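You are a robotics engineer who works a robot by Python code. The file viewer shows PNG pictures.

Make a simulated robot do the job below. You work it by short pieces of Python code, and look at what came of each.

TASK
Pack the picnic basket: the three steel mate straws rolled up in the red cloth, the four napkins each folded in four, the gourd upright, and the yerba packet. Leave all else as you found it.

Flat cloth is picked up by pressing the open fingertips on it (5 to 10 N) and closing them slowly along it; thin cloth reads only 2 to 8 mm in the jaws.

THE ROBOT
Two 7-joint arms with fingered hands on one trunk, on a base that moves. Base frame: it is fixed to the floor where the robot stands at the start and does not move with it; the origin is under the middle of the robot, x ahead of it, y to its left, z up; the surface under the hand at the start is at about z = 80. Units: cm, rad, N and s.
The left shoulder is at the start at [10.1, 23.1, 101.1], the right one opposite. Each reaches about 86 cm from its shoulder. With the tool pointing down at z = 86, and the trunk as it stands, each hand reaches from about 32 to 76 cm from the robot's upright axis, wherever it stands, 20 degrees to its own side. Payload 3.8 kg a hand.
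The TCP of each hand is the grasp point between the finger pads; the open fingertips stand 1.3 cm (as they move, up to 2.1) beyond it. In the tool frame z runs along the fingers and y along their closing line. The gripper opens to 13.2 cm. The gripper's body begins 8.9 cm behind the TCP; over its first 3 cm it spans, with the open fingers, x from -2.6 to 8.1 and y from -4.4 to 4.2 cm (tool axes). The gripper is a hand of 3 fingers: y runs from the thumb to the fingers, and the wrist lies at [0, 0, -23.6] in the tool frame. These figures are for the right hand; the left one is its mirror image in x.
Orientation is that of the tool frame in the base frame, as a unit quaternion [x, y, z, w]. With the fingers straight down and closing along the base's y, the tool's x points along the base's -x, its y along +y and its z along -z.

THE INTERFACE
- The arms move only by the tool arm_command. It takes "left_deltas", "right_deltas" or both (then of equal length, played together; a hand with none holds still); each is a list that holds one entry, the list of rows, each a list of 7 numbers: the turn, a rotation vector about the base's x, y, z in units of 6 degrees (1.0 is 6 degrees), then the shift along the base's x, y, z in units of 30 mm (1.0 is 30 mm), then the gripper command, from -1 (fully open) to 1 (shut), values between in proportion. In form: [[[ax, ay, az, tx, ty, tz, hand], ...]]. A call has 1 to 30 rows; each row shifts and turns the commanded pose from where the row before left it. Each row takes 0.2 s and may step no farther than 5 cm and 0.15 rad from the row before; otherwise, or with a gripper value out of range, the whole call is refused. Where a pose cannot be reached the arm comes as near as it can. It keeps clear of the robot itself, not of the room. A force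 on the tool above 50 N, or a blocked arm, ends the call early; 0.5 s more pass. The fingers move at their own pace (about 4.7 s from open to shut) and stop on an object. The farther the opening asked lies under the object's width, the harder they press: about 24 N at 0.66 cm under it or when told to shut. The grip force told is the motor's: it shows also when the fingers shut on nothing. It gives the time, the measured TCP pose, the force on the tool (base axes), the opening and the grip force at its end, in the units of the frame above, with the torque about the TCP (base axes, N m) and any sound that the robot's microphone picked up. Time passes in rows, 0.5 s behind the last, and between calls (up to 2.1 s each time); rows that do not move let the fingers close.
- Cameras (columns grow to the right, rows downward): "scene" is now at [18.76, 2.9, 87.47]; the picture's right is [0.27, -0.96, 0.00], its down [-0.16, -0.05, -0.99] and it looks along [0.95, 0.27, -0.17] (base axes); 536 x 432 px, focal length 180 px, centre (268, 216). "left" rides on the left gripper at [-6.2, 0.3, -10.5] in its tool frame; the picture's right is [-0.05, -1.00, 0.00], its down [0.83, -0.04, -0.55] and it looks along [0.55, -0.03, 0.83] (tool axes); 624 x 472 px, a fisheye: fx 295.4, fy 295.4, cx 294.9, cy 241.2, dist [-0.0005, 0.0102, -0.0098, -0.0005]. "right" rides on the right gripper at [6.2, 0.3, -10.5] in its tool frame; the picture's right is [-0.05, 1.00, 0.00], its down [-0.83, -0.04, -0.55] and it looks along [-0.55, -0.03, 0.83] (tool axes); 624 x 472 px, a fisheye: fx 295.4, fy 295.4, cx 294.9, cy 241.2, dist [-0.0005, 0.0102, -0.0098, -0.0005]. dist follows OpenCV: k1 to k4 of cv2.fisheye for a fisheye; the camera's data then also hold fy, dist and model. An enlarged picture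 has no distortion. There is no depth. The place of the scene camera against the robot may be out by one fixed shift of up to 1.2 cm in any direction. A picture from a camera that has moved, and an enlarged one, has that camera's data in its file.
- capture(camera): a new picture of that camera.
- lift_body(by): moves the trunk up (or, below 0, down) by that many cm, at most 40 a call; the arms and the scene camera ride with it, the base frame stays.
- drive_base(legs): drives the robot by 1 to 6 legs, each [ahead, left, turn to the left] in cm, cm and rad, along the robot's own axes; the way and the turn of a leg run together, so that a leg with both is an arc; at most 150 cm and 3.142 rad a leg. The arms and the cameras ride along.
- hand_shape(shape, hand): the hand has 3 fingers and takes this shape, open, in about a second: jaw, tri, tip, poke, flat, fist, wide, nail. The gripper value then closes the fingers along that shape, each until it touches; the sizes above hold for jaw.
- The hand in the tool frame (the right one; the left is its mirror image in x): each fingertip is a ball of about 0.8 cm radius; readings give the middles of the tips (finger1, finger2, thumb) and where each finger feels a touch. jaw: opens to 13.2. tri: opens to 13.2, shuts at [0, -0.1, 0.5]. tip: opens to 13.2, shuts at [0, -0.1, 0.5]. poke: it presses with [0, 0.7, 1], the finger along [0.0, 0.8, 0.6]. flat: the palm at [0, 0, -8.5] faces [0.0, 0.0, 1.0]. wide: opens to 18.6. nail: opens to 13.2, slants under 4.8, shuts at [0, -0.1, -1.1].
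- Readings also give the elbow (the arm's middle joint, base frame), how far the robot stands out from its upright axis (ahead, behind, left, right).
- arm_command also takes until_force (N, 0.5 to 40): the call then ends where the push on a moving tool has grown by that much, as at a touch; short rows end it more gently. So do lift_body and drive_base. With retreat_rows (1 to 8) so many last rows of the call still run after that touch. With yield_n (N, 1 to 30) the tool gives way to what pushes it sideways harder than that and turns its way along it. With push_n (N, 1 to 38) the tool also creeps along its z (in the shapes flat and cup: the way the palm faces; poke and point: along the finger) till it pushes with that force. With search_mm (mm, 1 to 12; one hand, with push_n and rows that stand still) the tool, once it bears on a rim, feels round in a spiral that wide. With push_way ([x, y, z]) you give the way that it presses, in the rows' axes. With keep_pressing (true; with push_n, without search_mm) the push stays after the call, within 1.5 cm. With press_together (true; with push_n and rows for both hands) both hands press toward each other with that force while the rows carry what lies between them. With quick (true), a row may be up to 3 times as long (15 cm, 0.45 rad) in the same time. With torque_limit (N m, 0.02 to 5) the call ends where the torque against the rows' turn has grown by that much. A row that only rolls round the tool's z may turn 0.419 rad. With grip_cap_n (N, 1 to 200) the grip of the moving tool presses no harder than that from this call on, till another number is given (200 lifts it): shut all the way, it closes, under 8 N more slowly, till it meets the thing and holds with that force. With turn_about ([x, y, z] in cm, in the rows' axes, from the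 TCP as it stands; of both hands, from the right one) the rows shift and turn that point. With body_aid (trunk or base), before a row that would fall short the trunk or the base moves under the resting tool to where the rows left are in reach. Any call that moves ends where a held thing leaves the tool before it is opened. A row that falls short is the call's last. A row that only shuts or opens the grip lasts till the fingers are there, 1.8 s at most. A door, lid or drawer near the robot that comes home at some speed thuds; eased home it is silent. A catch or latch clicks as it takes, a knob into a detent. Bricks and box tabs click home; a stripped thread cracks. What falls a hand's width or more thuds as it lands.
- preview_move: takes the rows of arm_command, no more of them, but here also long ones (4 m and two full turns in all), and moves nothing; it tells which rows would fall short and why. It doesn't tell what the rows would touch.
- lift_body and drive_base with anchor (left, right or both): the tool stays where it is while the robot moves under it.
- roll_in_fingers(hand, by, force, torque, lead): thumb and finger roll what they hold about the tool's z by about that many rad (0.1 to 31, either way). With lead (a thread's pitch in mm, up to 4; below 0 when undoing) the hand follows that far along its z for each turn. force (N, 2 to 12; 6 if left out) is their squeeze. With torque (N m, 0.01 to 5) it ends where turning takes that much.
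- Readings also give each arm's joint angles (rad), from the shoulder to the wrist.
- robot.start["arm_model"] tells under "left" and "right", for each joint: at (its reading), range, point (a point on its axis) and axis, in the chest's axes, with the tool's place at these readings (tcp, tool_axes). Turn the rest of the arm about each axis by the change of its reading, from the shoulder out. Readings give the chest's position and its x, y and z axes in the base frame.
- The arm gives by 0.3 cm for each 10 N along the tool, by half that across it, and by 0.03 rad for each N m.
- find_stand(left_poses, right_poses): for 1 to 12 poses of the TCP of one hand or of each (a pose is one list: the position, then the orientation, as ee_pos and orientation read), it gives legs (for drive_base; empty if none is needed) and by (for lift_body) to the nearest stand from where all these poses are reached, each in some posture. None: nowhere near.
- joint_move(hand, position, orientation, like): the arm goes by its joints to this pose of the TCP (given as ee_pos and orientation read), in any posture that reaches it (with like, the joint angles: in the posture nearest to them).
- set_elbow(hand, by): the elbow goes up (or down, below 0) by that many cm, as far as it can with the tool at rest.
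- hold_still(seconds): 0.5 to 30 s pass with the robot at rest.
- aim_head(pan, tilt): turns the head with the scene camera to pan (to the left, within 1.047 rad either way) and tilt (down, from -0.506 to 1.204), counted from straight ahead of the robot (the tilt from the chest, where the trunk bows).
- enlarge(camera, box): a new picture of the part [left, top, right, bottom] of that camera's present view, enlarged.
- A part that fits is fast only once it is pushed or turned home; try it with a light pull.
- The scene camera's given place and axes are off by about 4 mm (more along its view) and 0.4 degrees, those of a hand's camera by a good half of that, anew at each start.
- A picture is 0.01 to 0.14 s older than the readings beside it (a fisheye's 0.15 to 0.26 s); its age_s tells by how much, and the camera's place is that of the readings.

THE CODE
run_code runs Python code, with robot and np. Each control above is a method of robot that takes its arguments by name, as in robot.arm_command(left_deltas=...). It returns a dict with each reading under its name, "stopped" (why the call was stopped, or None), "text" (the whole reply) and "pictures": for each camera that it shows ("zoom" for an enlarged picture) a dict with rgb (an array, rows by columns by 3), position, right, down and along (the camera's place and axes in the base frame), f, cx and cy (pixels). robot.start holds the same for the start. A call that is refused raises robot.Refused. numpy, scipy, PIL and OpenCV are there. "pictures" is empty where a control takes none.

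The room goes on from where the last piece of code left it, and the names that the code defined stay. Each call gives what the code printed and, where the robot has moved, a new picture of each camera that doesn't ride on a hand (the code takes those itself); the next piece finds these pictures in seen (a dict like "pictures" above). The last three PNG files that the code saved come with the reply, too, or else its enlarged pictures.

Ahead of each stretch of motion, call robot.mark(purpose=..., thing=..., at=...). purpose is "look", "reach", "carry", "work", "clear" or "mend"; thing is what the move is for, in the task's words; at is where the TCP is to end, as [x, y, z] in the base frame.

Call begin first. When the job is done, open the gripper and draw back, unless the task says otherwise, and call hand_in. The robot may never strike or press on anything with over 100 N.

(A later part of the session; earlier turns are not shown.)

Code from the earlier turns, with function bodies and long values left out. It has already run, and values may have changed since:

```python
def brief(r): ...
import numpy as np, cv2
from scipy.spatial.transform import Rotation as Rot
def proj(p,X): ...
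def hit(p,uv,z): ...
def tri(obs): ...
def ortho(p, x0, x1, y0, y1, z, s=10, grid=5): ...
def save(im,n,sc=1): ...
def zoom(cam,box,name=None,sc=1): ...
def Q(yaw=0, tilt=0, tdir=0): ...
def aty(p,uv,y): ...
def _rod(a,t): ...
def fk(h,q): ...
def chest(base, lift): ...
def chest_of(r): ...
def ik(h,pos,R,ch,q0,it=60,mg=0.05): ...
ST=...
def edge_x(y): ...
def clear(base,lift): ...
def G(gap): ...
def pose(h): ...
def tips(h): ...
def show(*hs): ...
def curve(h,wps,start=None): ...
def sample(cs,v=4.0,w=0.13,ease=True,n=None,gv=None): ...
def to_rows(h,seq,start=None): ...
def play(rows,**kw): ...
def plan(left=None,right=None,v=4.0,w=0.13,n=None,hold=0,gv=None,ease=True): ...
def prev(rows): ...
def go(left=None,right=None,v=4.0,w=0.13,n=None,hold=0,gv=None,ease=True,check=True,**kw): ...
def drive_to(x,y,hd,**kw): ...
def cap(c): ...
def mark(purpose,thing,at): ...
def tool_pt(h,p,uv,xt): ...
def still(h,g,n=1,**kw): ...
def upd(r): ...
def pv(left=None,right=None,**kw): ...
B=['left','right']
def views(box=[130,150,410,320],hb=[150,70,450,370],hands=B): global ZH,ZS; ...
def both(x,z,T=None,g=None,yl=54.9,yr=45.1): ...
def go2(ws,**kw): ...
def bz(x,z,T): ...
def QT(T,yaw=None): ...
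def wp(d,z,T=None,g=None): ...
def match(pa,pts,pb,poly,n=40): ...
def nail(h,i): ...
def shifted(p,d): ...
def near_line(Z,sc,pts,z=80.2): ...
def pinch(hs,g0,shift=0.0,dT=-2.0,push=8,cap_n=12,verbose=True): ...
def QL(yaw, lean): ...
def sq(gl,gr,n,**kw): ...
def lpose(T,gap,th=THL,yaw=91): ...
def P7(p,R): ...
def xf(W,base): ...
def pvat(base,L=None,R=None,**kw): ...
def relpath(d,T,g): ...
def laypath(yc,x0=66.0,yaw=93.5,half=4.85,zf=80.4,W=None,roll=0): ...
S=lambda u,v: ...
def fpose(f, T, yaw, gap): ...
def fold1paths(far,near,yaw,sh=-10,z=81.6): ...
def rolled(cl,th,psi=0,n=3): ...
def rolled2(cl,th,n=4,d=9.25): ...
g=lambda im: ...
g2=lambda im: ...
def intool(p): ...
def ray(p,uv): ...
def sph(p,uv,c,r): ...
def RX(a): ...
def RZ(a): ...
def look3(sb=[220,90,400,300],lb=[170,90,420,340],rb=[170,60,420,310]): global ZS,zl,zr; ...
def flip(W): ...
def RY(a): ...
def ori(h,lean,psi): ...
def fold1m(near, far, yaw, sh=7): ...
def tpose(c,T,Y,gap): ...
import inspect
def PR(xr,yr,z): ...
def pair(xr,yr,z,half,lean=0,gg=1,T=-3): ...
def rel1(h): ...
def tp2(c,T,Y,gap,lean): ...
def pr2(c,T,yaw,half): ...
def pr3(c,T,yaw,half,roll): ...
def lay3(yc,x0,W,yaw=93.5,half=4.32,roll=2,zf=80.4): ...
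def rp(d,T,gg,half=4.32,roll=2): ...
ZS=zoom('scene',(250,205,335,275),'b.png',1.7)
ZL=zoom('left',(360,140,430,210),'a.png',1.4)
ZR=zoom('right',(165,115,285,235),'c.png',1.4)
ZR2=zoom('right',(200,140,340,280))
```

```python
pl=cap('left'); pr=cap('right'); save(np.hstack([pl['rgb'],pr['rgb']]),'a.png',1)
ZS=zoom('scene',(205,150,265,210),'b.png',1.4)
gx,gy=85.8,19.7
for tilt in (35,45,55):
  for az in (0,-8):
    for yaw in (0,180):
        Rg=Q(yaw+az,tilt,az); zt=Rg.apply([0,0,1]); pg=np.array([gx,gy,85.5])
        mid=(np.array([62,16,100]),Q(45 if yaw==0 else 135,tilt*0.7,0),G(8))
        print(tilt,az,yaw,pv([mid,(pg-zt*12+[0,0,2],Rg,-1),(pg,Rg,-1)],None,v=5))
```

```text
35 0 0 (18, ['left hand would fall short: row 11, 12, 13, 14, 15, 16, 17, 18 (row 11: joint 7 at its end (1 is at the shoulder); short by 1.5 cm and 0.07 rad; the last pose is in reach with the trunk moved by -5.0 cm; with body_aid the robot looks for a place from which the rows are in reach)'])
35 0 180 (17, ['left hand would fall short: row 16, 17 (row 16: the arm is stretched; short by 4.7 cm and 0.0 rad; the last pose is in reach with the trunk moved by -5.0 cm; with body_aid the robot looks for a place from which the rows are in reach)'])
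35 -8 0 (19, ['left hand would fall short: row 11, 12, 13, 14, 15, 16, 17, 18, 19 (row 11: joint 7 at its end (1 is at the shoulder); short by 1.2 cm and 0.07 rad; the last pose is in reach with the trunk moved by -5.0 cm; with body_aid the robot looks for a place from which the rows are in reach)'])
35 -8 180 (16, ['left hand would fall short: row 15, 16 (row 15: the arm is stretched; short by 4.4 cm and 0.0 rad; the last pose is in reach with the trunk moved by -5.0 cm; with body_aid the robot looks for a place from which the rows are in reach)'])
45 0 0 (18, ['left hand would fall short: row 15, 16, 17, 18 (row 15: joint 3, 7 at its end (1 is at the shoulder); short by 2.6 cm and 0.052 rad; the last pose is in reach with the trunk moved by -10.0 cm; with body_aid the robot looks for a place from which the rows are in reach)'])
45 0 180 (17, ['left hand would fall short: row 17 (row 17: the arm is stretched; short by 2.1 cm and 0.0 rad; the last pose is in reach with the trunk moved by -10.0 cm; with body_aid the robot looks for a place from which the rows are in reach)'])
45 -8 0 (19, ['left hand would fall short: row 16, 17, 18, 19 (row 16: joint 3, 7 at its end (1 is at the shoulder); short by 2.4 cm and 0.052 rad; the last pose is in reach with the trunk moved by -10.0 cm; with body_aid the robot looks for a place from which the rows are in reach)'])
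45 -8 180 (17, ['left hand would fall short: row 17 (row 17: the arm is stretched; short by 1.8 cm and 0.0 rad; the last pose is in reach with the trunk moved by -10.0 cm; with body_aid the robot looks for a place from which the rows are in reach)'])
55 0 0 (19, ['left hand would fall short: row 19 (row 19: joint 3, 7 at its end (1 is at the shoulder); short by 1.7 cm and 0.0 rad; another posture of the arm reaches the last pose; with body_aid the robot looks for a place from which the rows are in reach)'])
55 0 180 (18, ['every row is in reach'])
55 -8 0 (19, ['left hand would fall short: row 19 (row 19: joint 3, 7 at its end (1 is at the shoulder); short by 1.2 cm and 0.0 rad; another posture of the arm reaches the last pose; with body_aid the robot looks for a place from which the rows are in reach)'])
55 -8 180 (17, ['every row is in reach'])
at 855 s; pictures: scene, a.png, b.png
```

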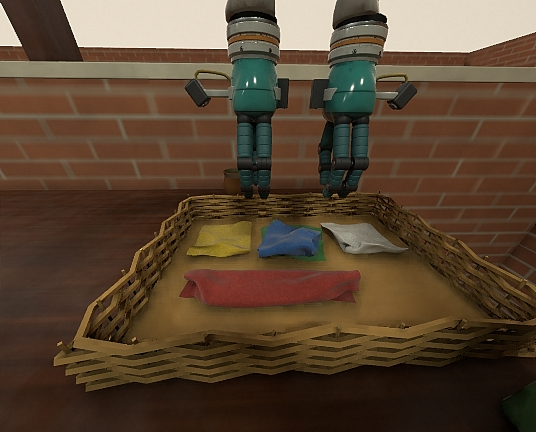

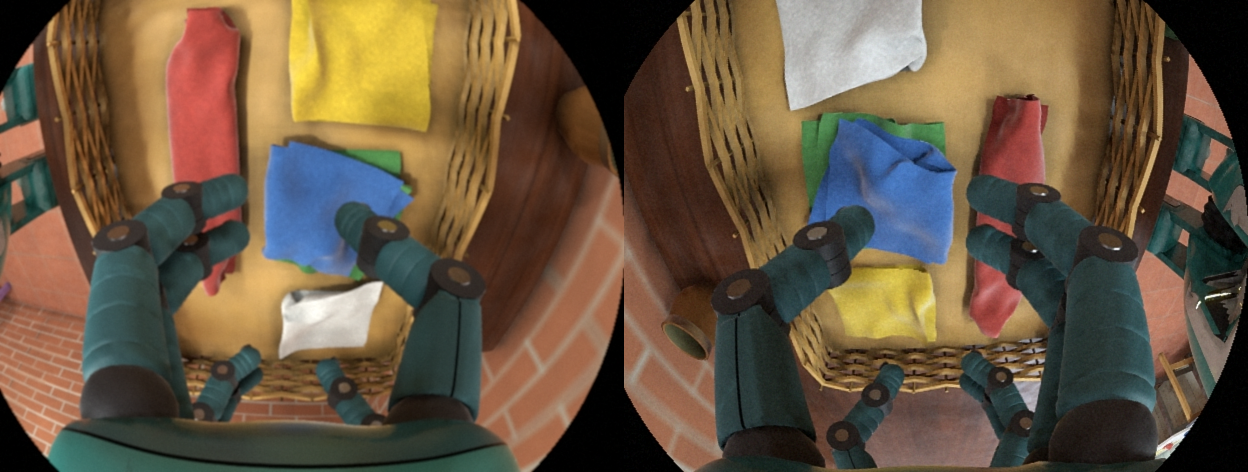

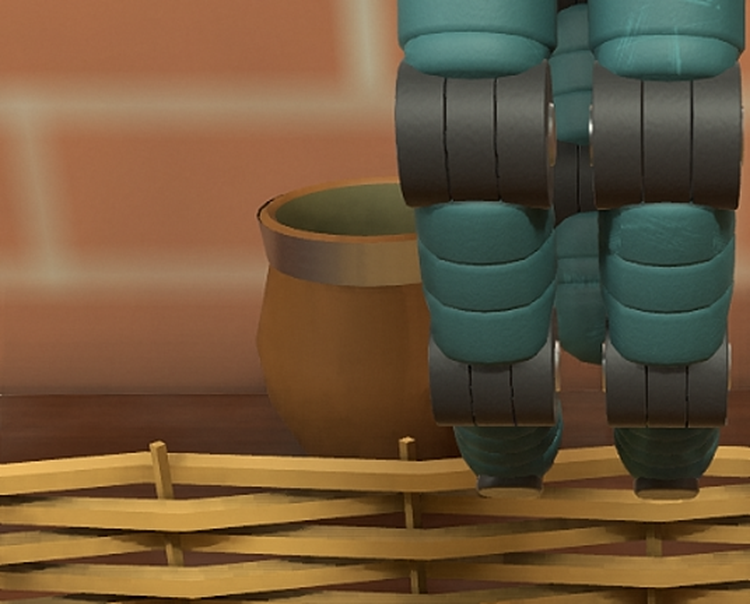

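```python
mark('work','blue napkin',[56.2,1.0,82.2])
gp=4.0
go(left=[(np.array([55,13,97]),QT(2,96),G(4))]*1,right=[(np.array([56.3,1.4,86.3]),QT(0,93.5),G(gp))],v=3)
go(right=[(np.array([56.2,1.0,82.6]),QT(0,93.5),G(gp))],v=1.2)
still('right',G(gp),5,push_n=6)
show('right')
ZR=zoom('right',(170,100,400,330),'a.png',1.3)
```

```text
t 859.5 stopped: None base [6.29, 6.44, 0.041] chest [4.92, 6.22, 117.79]
  right [56.22  0.93 82.4 ] z [-0.01 -0.01 -1.  ] y [-1.   -0.06  0.01] F [-0.8, -0.5, 5.8] gap 3.94 gf 0.1 jaw q [ 1.84  0.55 -2.03  1.39 -1.19  0.93  1.01]
    tips [[53.54, -0.45, 81.97], [53.43, 1.9, 81.9], [59.13, 1.11, 81.96]] {}
  > right joints allow a turn about the tool's z of: [2.269, -4.014]
  > stops so far: 1
at 860 s; pictures: scene, a.png
```

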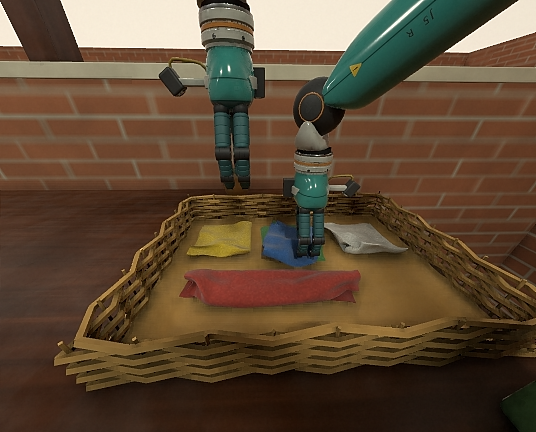

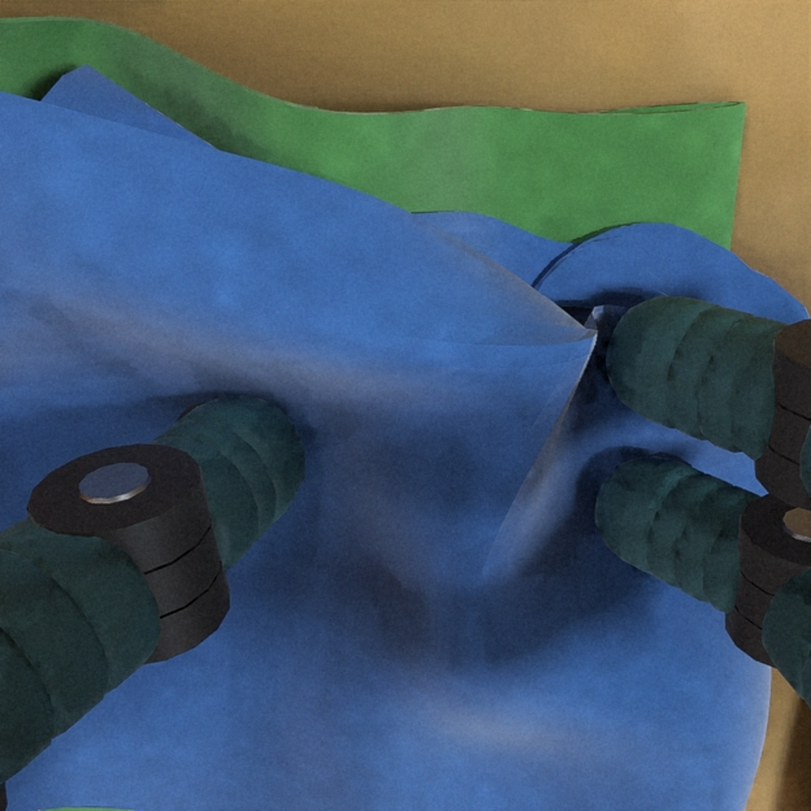

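```python
mark('clear','blue napkin',[50,-10,97])
p_=pose('right')[0]
go(right=[(p_+[0,0,1.5],QT(0,93.5),G(gp)),(p_+[0,-0.3,6],QT(0,93.5),G(gp)),(np.array([52,-7,96]),QT(0,93.5),G(5))],v=2.5)
show('right')
ZS=zoom('scene',(240,205,345,280),'b.png',1.7)
pl=cap('left'); pr=cap('right')
a=ortho(pl,48,70,-8,14,82.0,s=28,grid=2); b=ortho(pr,48,70,-8,14,82.0,s=28,grid=2)
save(np.hstack([a,b]),'c.png',1)
save(np.hstack([pl['rgb'],pr['rgb']]),'a.png',1)
```

```text
t 862.0 stopped: None base [6.3, 6.44, 0.041] chest [4.95, 6.23, 117.84]
  right [52.   -6.95 95.81] z [ 0.01  0.   -1.  ] y [-1.   -0.06 -0.01] F [-0.2, 0.0, 0.2] gap 4.93 gf 0.0 jaw q [ 2.1   0.95 -2.03  1.81 -1.17  1.03  1.02]
    tips [[48.85, -8.33, 95.3], [48.66, -5.95, 95.31], [55.34, -6.72, 95.43]] {}
  > right joints allow a turn about the tool's z of: [2.269, -4.014]
  > stops so far: 1
at 862 s; pictures: scene, b.png, c.png, a.png
```

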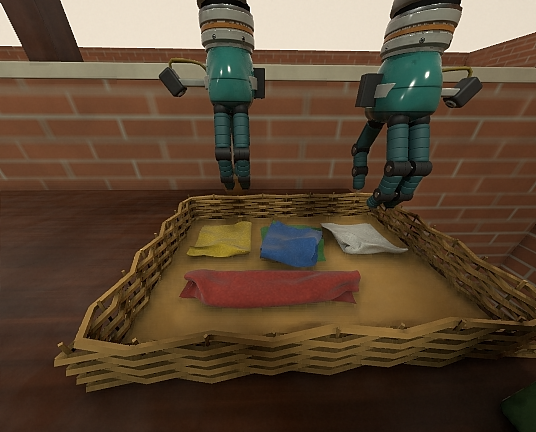

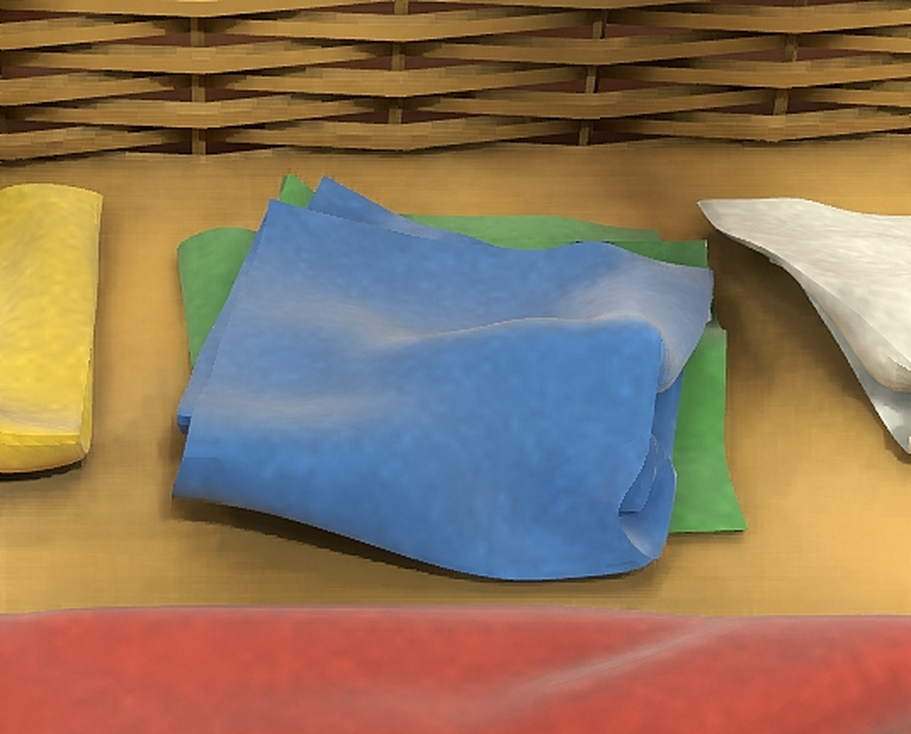

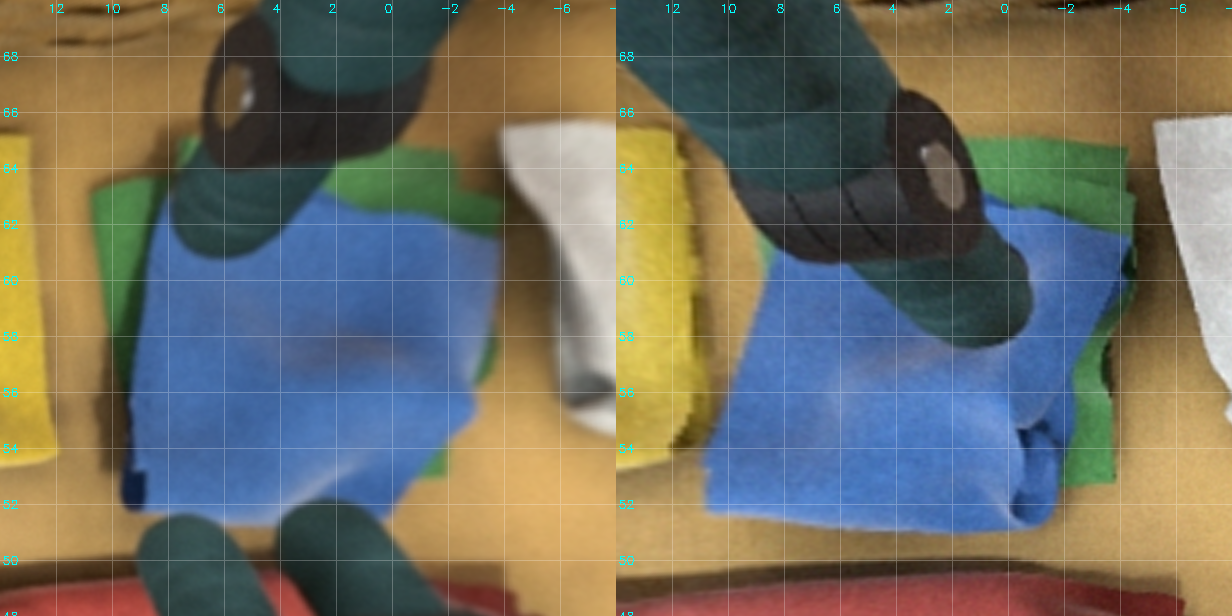

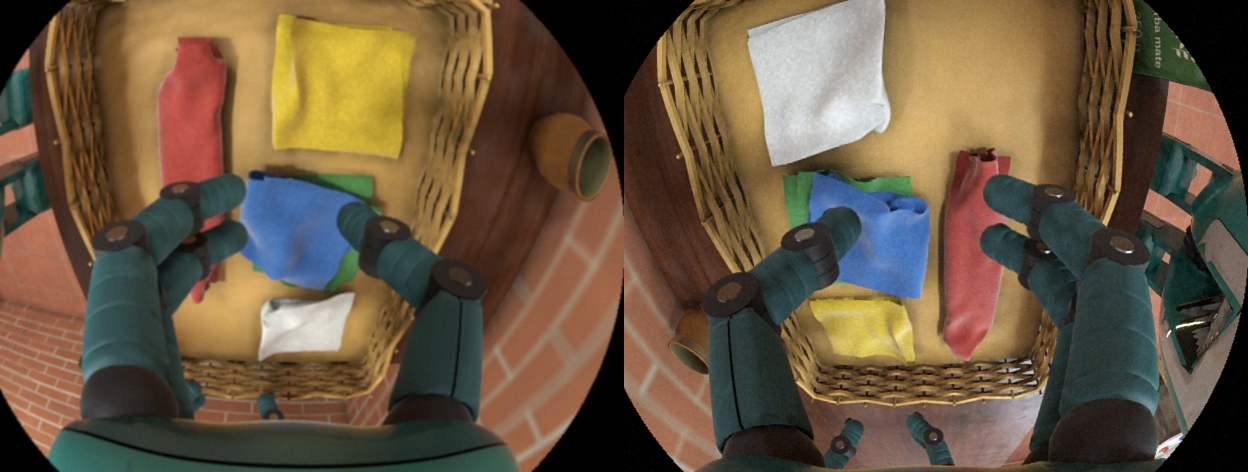

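```python
gp=5.4; Yp=82
u_=np.array([np.cos(np.radians(Yp-90)),np.sin(np.radians(Yp-90)),0])
cF=np.array([52.1,0.4,0]); cT=cF+u_*(gp/2+0.8)
mark('work','blue napkin',list((cT+[0,0,82.2]).round(1)))
go(right=[(cT+[0,-1,88],QT(1.5,Yp+2),G(gp)),(cT+[0,0,85.3],QT(1.5,Yp),G(gp))],v=3)
t0=np.array(ST['right_wrist_torque'])
go(right=[(cT+[0,0,82.5],QT(1.5,Yp),G(gp))],v=1.2)
still('right',G(gp),4,push_n=6)
A_=np.cross([0,0,1],u_)
cop=float(-(np.array(ST['right_wrist_torque'])-t0)@A_*100/max(ST['right_wrist_force'][2],2)/(gp/2+0.8)); print('cop',cop)
show('right')
ZR=zoom('right',(150,90,420,360),'a.png',1.3)
```

```text
cop 0.15599588465331496
t 865.8 stopped: None base [6.29, 6.44, 0.041] chest [4.86, 6.24, 117.86]
  right [55.57 -0.08 82.27] z [ 0.03 -0.   -1.  ] y [-0.99  0.14 -0.03] F [-1.1, -1.0, 7.0] gap 5.33 gf 0.0 jaw q [ 1.86  0.59 -2.07  1.48 -1.26  0.85  1.28]
    tips [[51.99, -0.79, 81.66], [52.32, 1.6, 81.7], [59.04, -0.56, 81.93]] {}
  > right joints allow a turn about the tool's z of: [2.094, -4.189]
  > stops so far: 1
at 866 s; pictures: scene, a.png
```

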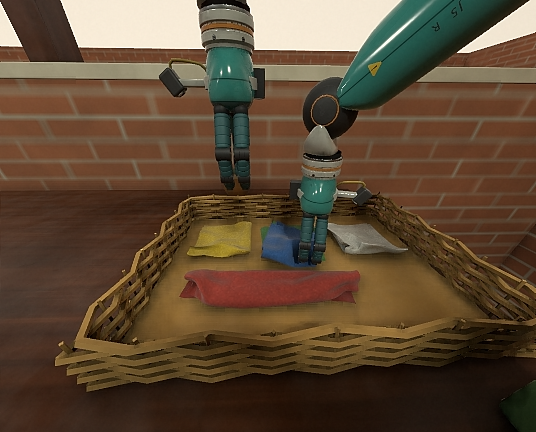

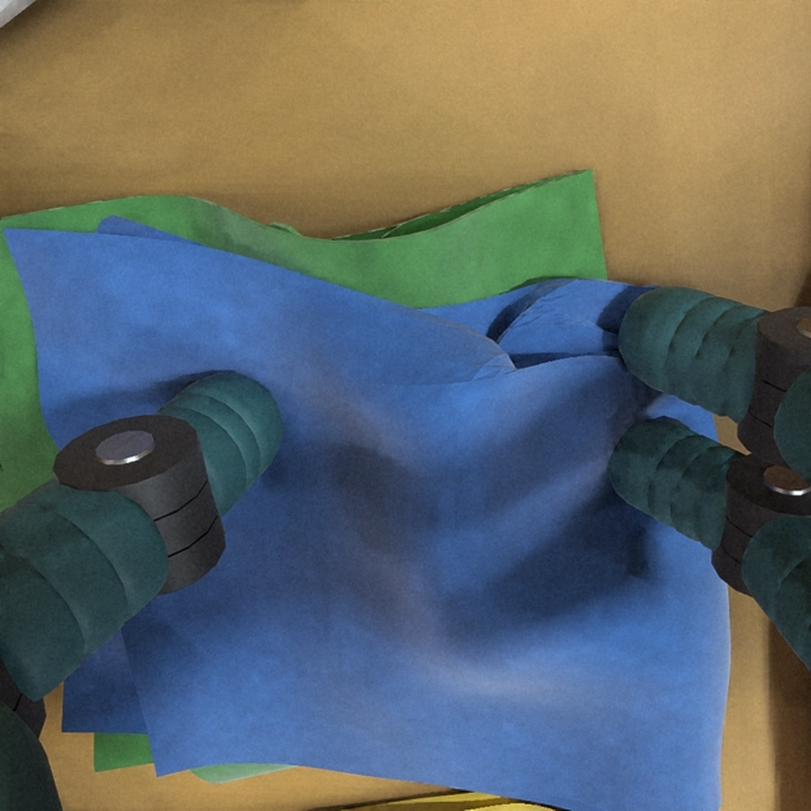

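```python
n=6; dg=2.1
rows={'right':[[0,0,0]+[float(x/3) for x in u_*dg/2/n]+[G(gg)] for gg in np.linspace(gp,gp+dg,n+1)[1:]]+[[0,0,0,0,0,0,G(gp+dg)]]*2}
play(rows,push_n=6)
show('right')
ZR=zoom('right',(130,80,430,380),'a.png',1.3)
ZS=zoom('scene',(240,205,345,280),'b.png',1.7)
```

```text
t 868.0 stopped: None base [6.29, 6.44, 0.041] chest [4.87, 6.25, 117.85]
  right [56.58 -0.11 82.18] z [ 0.03  0.   -1.  ] y [-0.99  0.14 -0.03] F [-1.1, 0.2, 5.4] gap 5.27 gf 3.3 jaw q [ 1.85  0.58 -2.05  1.43 -1.24  0.87  1.24]
    tips [[53.11, -0.78, 81.59], [53.46, 1.44, 81.52], [59.88, -0.57, 81.99]] {}
  > right joints allow a turn about the tool's z of: [2.094, -4.189]
  > stops so far: 1
at 868 s; pictures: scene, a.png, b.png
```

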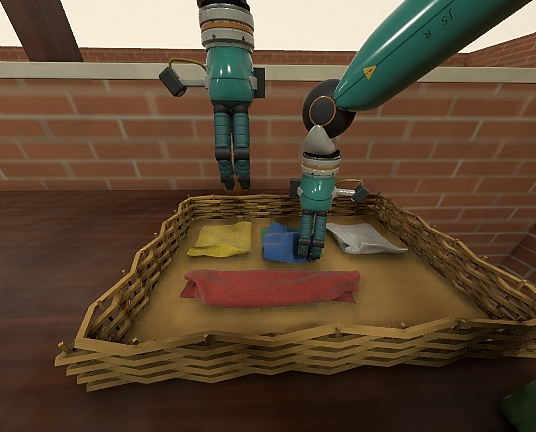

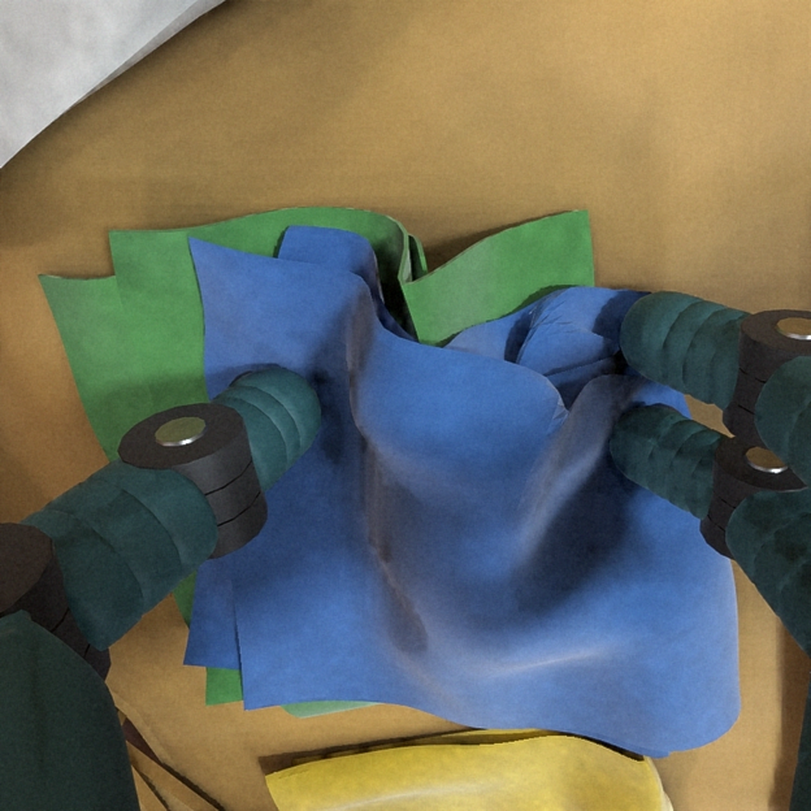

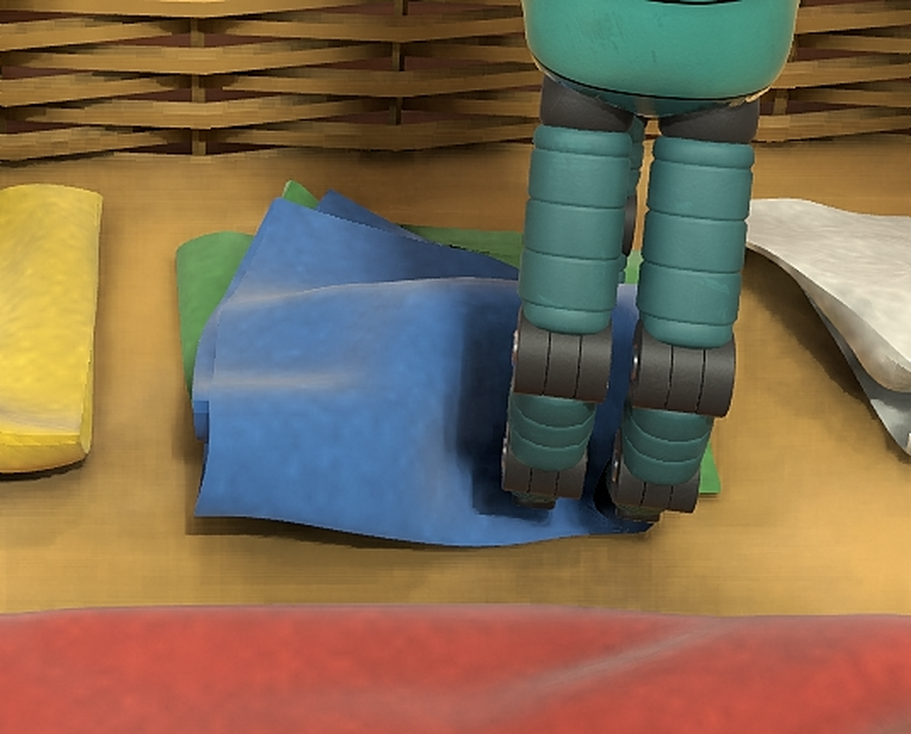

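```python
print(np.round(rows['right'],3))
print({k:v for k,v in ST.items() if k.startswith('right') or 'stop' in k})
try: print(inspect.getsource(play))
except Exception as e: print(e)
r=robot.hold_still(seconds=0.5); print(r['text'][:1500]); upd(r)
```

```text
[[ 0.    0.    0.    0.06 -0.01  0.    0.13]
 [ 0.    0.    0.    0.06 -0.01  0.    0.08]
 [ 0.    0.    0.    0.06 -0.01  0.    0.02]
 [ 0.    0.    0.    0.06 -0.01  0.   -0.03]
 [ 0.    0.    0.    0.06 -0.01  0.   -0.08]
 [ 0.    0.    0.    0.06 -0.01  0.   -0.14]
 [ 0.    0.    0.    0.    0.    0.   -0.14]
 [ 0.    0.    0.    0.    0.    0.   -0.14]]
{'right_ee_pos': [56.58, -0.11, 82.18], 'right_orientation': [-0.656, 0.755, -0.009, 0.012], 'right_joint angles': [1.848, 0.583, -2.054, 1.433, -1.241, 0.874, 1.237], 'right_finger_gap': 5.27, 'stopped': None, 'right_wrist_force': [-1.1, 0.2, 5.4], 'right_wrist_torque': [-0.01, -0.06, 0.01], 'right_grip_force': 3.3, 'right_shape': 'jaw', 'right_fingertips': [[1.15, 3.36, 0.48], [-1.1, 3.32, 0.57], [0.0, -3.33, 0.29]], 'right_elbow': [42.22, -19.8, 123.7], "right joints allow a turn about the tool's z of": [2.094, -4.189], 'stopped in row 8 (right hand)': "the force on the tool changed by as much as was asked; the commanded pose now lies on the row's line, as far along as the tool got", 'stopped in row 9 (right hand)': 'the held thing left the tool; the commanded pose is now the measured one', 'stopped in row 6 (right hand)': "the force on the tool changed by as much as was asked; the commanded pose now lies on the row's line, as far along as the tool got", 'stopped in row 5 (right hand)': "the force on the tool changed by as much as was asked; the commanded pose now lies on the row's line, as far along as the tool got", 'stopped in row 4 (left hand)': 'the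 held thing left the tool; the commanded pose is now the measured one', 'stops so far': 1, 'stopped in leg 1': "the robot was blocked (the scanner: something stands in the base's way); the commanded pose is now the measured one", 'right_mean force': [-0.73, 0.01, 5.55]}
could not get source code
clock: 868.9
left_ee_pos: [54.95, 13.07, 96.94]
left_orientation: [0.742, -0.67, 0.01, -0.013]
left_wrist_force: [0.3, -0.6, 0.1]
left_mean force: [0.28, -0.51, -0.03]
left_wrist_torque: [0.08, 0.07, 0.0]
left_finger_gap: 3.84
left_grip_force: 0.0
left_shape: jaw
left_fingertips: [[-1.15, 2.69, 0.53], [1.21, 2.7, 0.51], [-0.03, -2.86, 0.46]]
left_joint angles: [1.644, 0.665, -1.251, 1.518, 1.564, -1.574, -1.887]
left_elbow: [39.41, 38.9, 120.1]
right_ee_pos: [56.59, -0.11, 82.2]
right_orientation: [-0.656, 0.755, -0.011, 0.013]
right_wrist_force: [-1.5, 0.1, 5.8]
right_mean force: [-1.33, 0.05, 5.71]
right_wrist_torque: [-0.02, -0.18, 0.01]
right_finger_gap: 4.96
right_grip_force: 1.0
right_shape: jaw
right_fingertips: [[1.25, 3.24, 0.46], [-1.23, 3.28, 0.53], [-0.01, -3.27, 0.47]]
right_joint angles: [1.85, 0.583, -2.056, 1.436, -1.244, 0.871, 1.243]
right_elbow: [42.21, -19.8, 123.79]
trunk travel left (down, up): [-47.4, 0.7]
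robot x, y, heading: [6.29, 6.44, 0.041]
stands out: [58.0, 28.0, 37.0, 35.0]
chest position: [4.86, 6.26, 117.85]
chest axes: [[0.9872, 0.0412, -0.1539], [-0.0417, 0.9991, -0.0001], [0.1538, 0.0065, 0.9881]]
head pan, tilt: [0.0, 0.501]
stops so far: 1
at 869 s; pictures: scene
```

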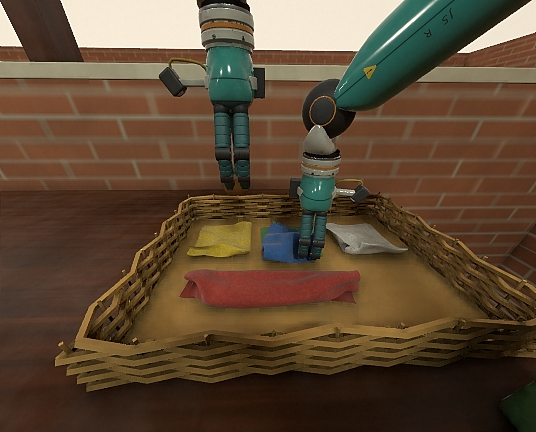

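```python
mark('mend','blue napkin',[58,-2,90])
p_,R_=pose('right')
go(right=[(p_+[0,0,1.5],R_,G(5.0)),(p_+[0.3,-0.5,4.5],R_,G(5.0)),(np.array([58,-2.5,90]),QT(3,90),G(4.5))],v=2)
show('right')
ZS=zoom('scene',(240,205,345,280),'b.png',1.7)
pl=cap('left'); pr=cap('right')
a=ortho(pl,48,70,-8,14,82.0,s=28,grid=2); b=ortho(pr,48,70,-8,14,82.0,s=28,grid=2)
save(np.hstack([a,b]),'c.png',1)
ZR=zoom('right',(150,90,420,360),'a.png',1.3)
```

```text
t 870.5 stopped: None base [6.29, 6.44, 0.041] chest [4.91, 6.24, 117.85]
  right [57.97 -2.61 89.77] z [ 0.05 -0.01 -1.  ] y [-1.    0.   -0.05] F [-0.5, 0.0, -0.2] gap 4.46 gf 0.2 jaw q [ 1.95  0.72 -2.    1.5  -1.21  0.99  1.05]
    tips [[54.99, -3.84, 89.16], [54.92, -1.37, 88.93], [61.12, -2.63, 89.49]] {}
  > right joints allow a turn about the tool's z of: [2.269, -4.014]
  > stops so far: 1
at 871 s; pictures: scene, b.png, c.png, a.png
```

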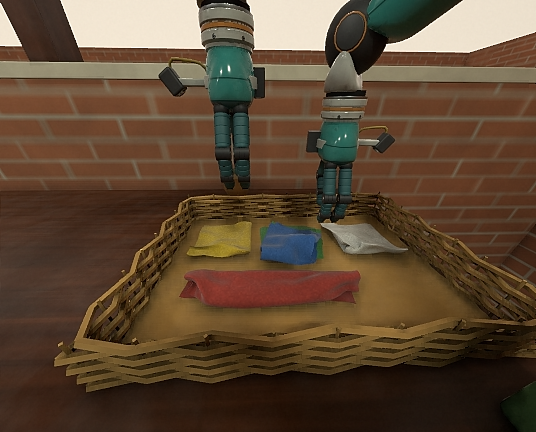

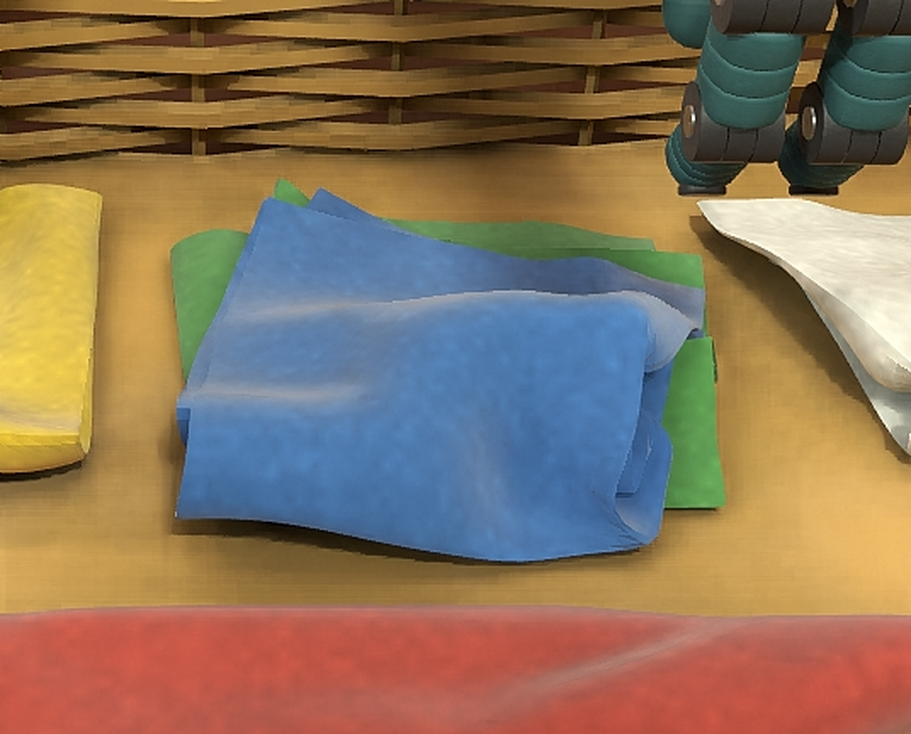

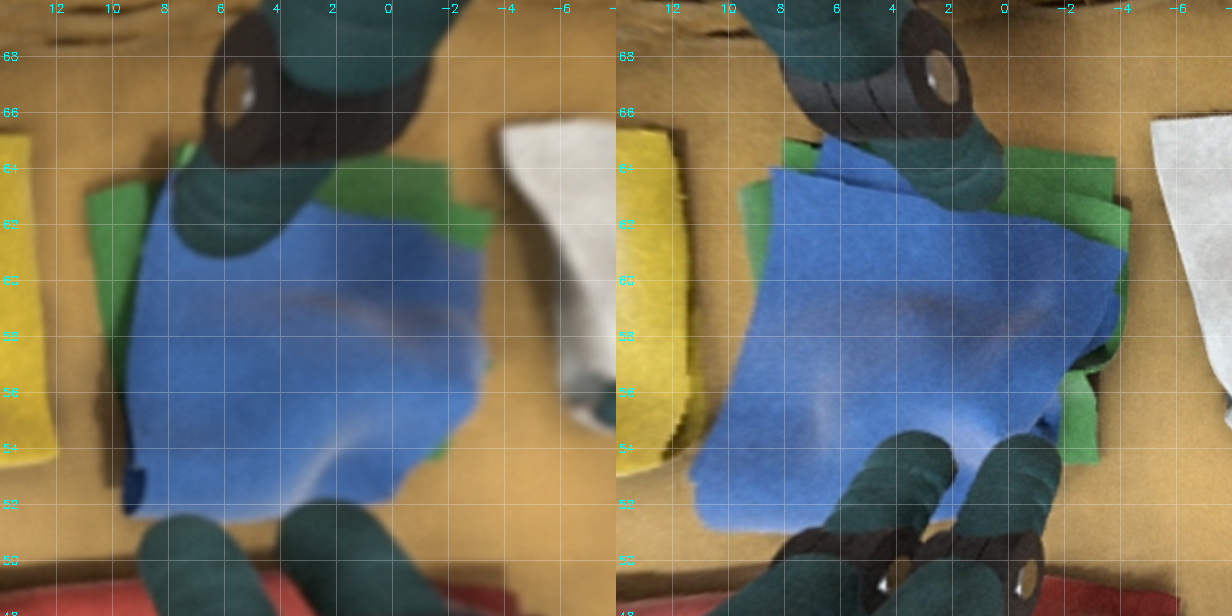

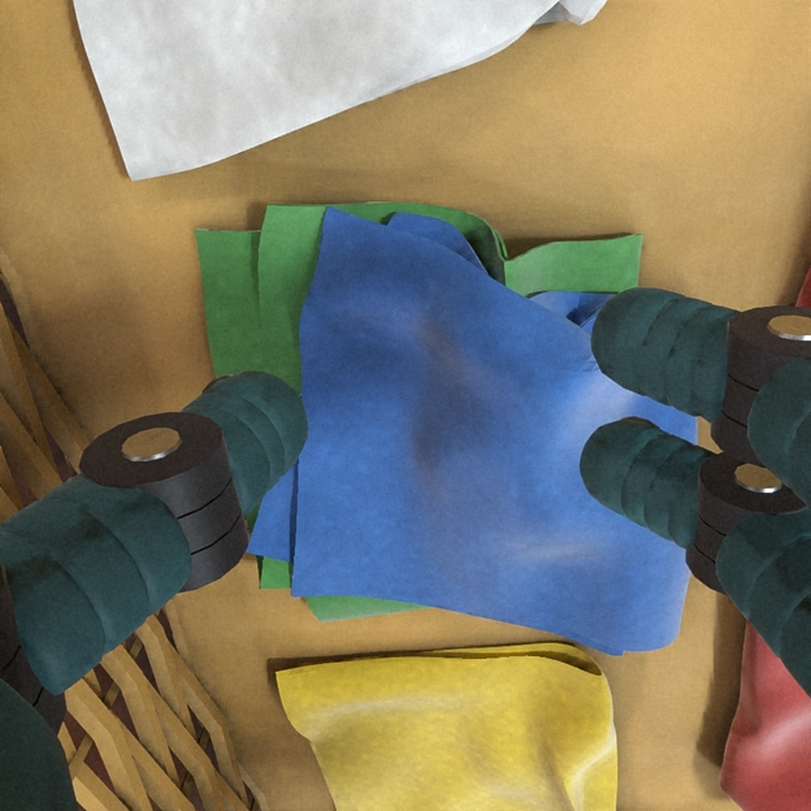

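```python
Y=180; gq=0.6
a0=np.array([53.8,1.0,82.0]); c0=np.array([59.3,-1.6,82.0]); c1=c0+[2.6,-0.1,0]
Lh=[(np.array([50,9,94]),Rot.from_euler('y',-12,degrees=True)*QT(-10,140),G(2)),tp2(a0+[-1,0.6,5],-24,Y,gq,22),tp2(a0+[0,0,2.6],-24,Y,gq,22)]
Rh=[(np.array([60,-5,90]),QT(-5,135),G(2.4)),tp2(c0+[0.5,-0.3,4.5],-14,Y,gq,3),tp2(c0+[0,0,2.6],-14,Y,gq,3)]
print(pv(Lh+[tp2(a0,-24,Y,gq,22)]*2,Rh+[tp2(c0,-14,Y,gq,3),tp2(c1,-14,Y,gq,3)]))
for nm,(p_,R_,_) in dict(L=tp2(a0,-24,Y,gq,22),R=tp2(c1,-14,Y,gq,3)).items():
    s=-1 if nm=='L' else 1
    print(nm,'cam',(p_+R_.apply([6.2*s,0.3,-10.5])).round(1),'fingers',(p_+R_.apply([1.2,1.1,0.5])).round(1),(p_+R_.apply([-1.2,1.1,0.5])).round(1),'thumb knuckle',(p_+R_.apply([0,-4.4,-3.6])).round(1))
```

```text
(16, ['every row is in reach'])
L cam [44.1  4.1 89.5] fingers [54.6 -1.1 83.2] [52.4 -1.1 82.3] thumb knuckle [52.9  5.6 84.2]
R cam [67.5 -0.5 93.3] fingers [63.1 -3.9 82.5] [60.7 -3.9 82.4] thumb knuckle [61.7  2.4 85.1]
at 871 s; pictures: scene
```

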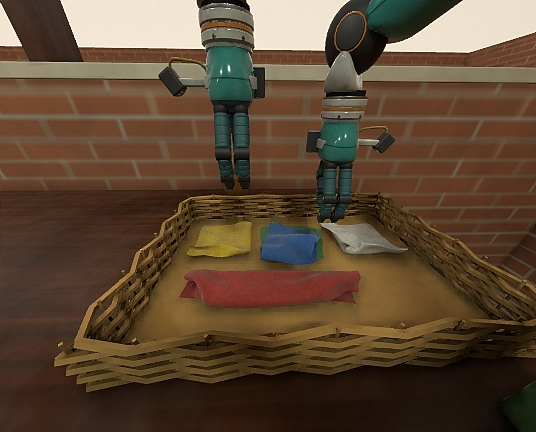

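```python
mark('mend','blue napkin',list(tp2(c1,-14,Y,gq,3)[0].round(1)))
go(Lh,Rh,v=3)
go([tp2(a0+[0,0,0.15],-24,Y,gq,22)],[tp2(c0+[0,0,0.15],-14,Y,gq,3)],v=1.2)
still(B,G(gq),4,push_n=3.5,push_way=[0,0,-1])
show('left','right')
look3((240,205,345,280),(170,90,420,340),(170,60,420,310))
```

```text
t 876.6 stopped: None base [6.29, 6.44, 0.041] chest [4.84, 6.25, 117.89]
  left [53.42  0.14 82.68] z [ 0.34 -0.41 -0.85] y [-0.15 -0.91  0.38] F [-0.1, -1.0, 1.1] gap 0.59 gf 0.1 jaw q [ 1.22  0.51 -1.25  1.69  0.86 -1.03 -0.21]
    tips [[52.33, -1.08, 82.19], [54.62, -0.98, 83.06], [53.77, 0.99, 81.9]] {}
  right [59.21 -2.56 82.66] z [ 0.05 -0.24 -0.97] y [-0.01 -0.97  0.24] F [-0.2, 0.2, 3.7] gap 0.59 gf 0.1 jaw q [ 1.77  0.49 -1.94  1.25 -1.41  1.19 -0.46]
    tips [[60.4, -3.78, 82.36], [58.0, -3.76, 82.38], [59.22, -1.53, 82.02]] {}
  > left joints allow a turn about the tool's z of: [5.411, -3.84]
  > right joints allow a turn about the tool's z of: [3.491, -2.443]
  > stops so far: 1
at 877 s; pictures: scene, a.png, b.png
```

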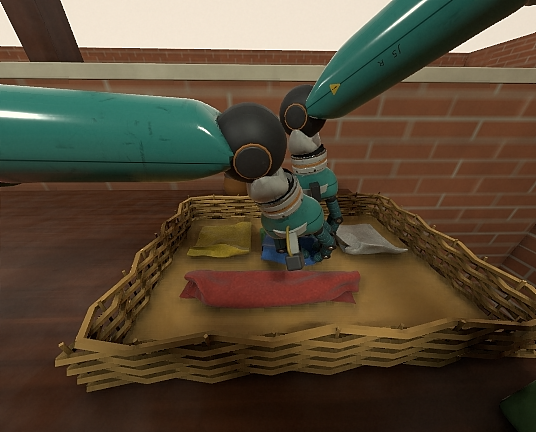

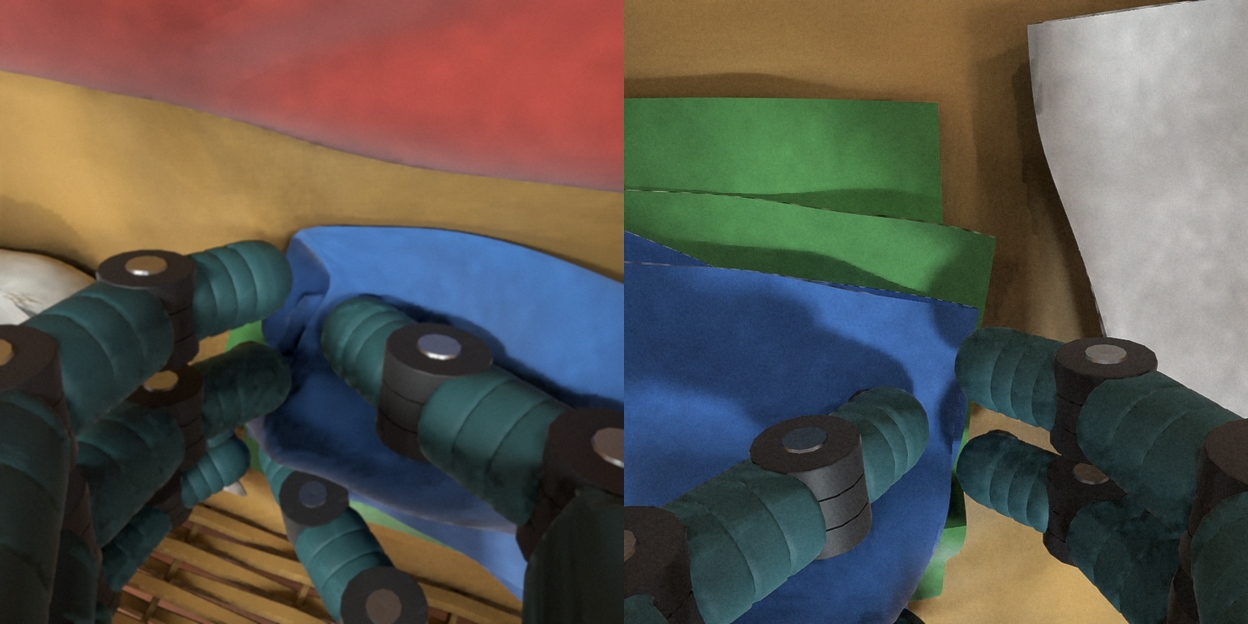

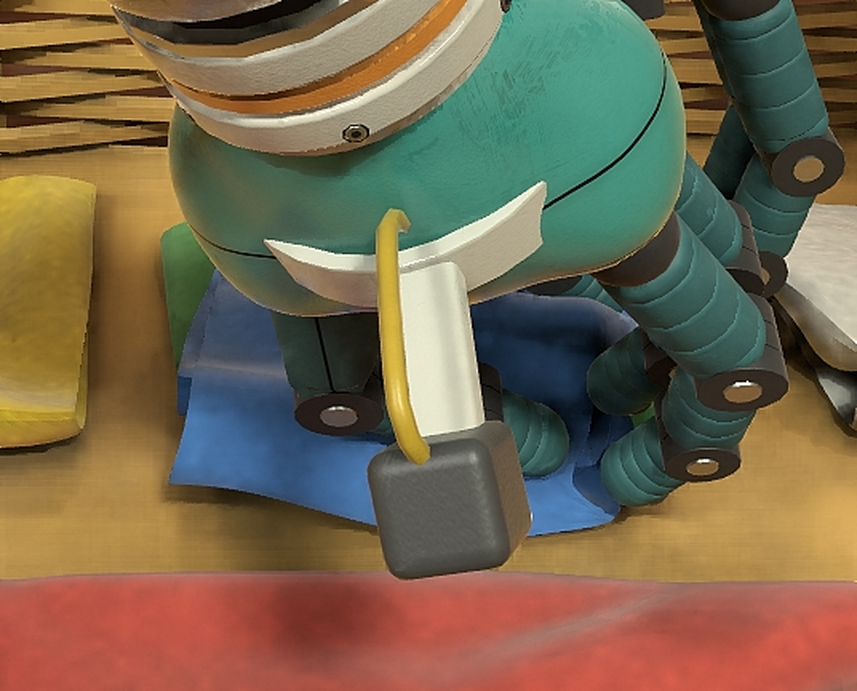

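```python
still(B,G(gq),2,push_n=4.5,push_way=[0,0,-1])
pL,RL_=pose('left'); pR,RR_=pose('right')
go([(pL+[-0.1,0,0],RL_,G(gq))],[(pR+[2.7,0,0],RR_,G(gq))],n=7,push_n=4,push_way=[0,0,-1])
show('left','right')
look3((240,205,345,280),(170,90,420,340),(130,60,430,360))
```

```text
t 879.5 stopped: None base [6.3, 6.44, 0.041] chest [4.81, 6.25, 117.88]
  left [53.37  0.11 82.61] z [ 0.34 -0.41 -0.85] y [-0.16 -0.91  0.38] F [0.8, -1.4, 4.6] gap 0.47 gf 0.0 jaw q [ 1.22  0.51 -1.26  1.69  0.85 -1.03 -0.21]
    tips [[52.28, -1.11, 82.12], [54.45, -1.03, 83.05], [53.66, 1.07, 81.81]] {}
  right [61.85 -2.57 82.7 ] z [ 0.05 -0.24 -0.97] y [-0.01 -0.97  0.24] F [-2.2, 0.5, 3.6] gap 0.56 gf 0.0 jaw q [ 1.74  0.44 -1.91  1.08 -1.38  1.22 -0.57]
    tips [[63.04, -3.79, 82.4], [60.64, -3.77, 82.42], [61.83, -1.49, 82.02]] {}
  > left joints allow a turn about the tool's z of: [5.236, -3.84]
  > right joints allow a turn about the tool's z of: [3.665, -2.443]
  > stops so far: 1
at 880 s; pictures: scene, a.png, b.png
```

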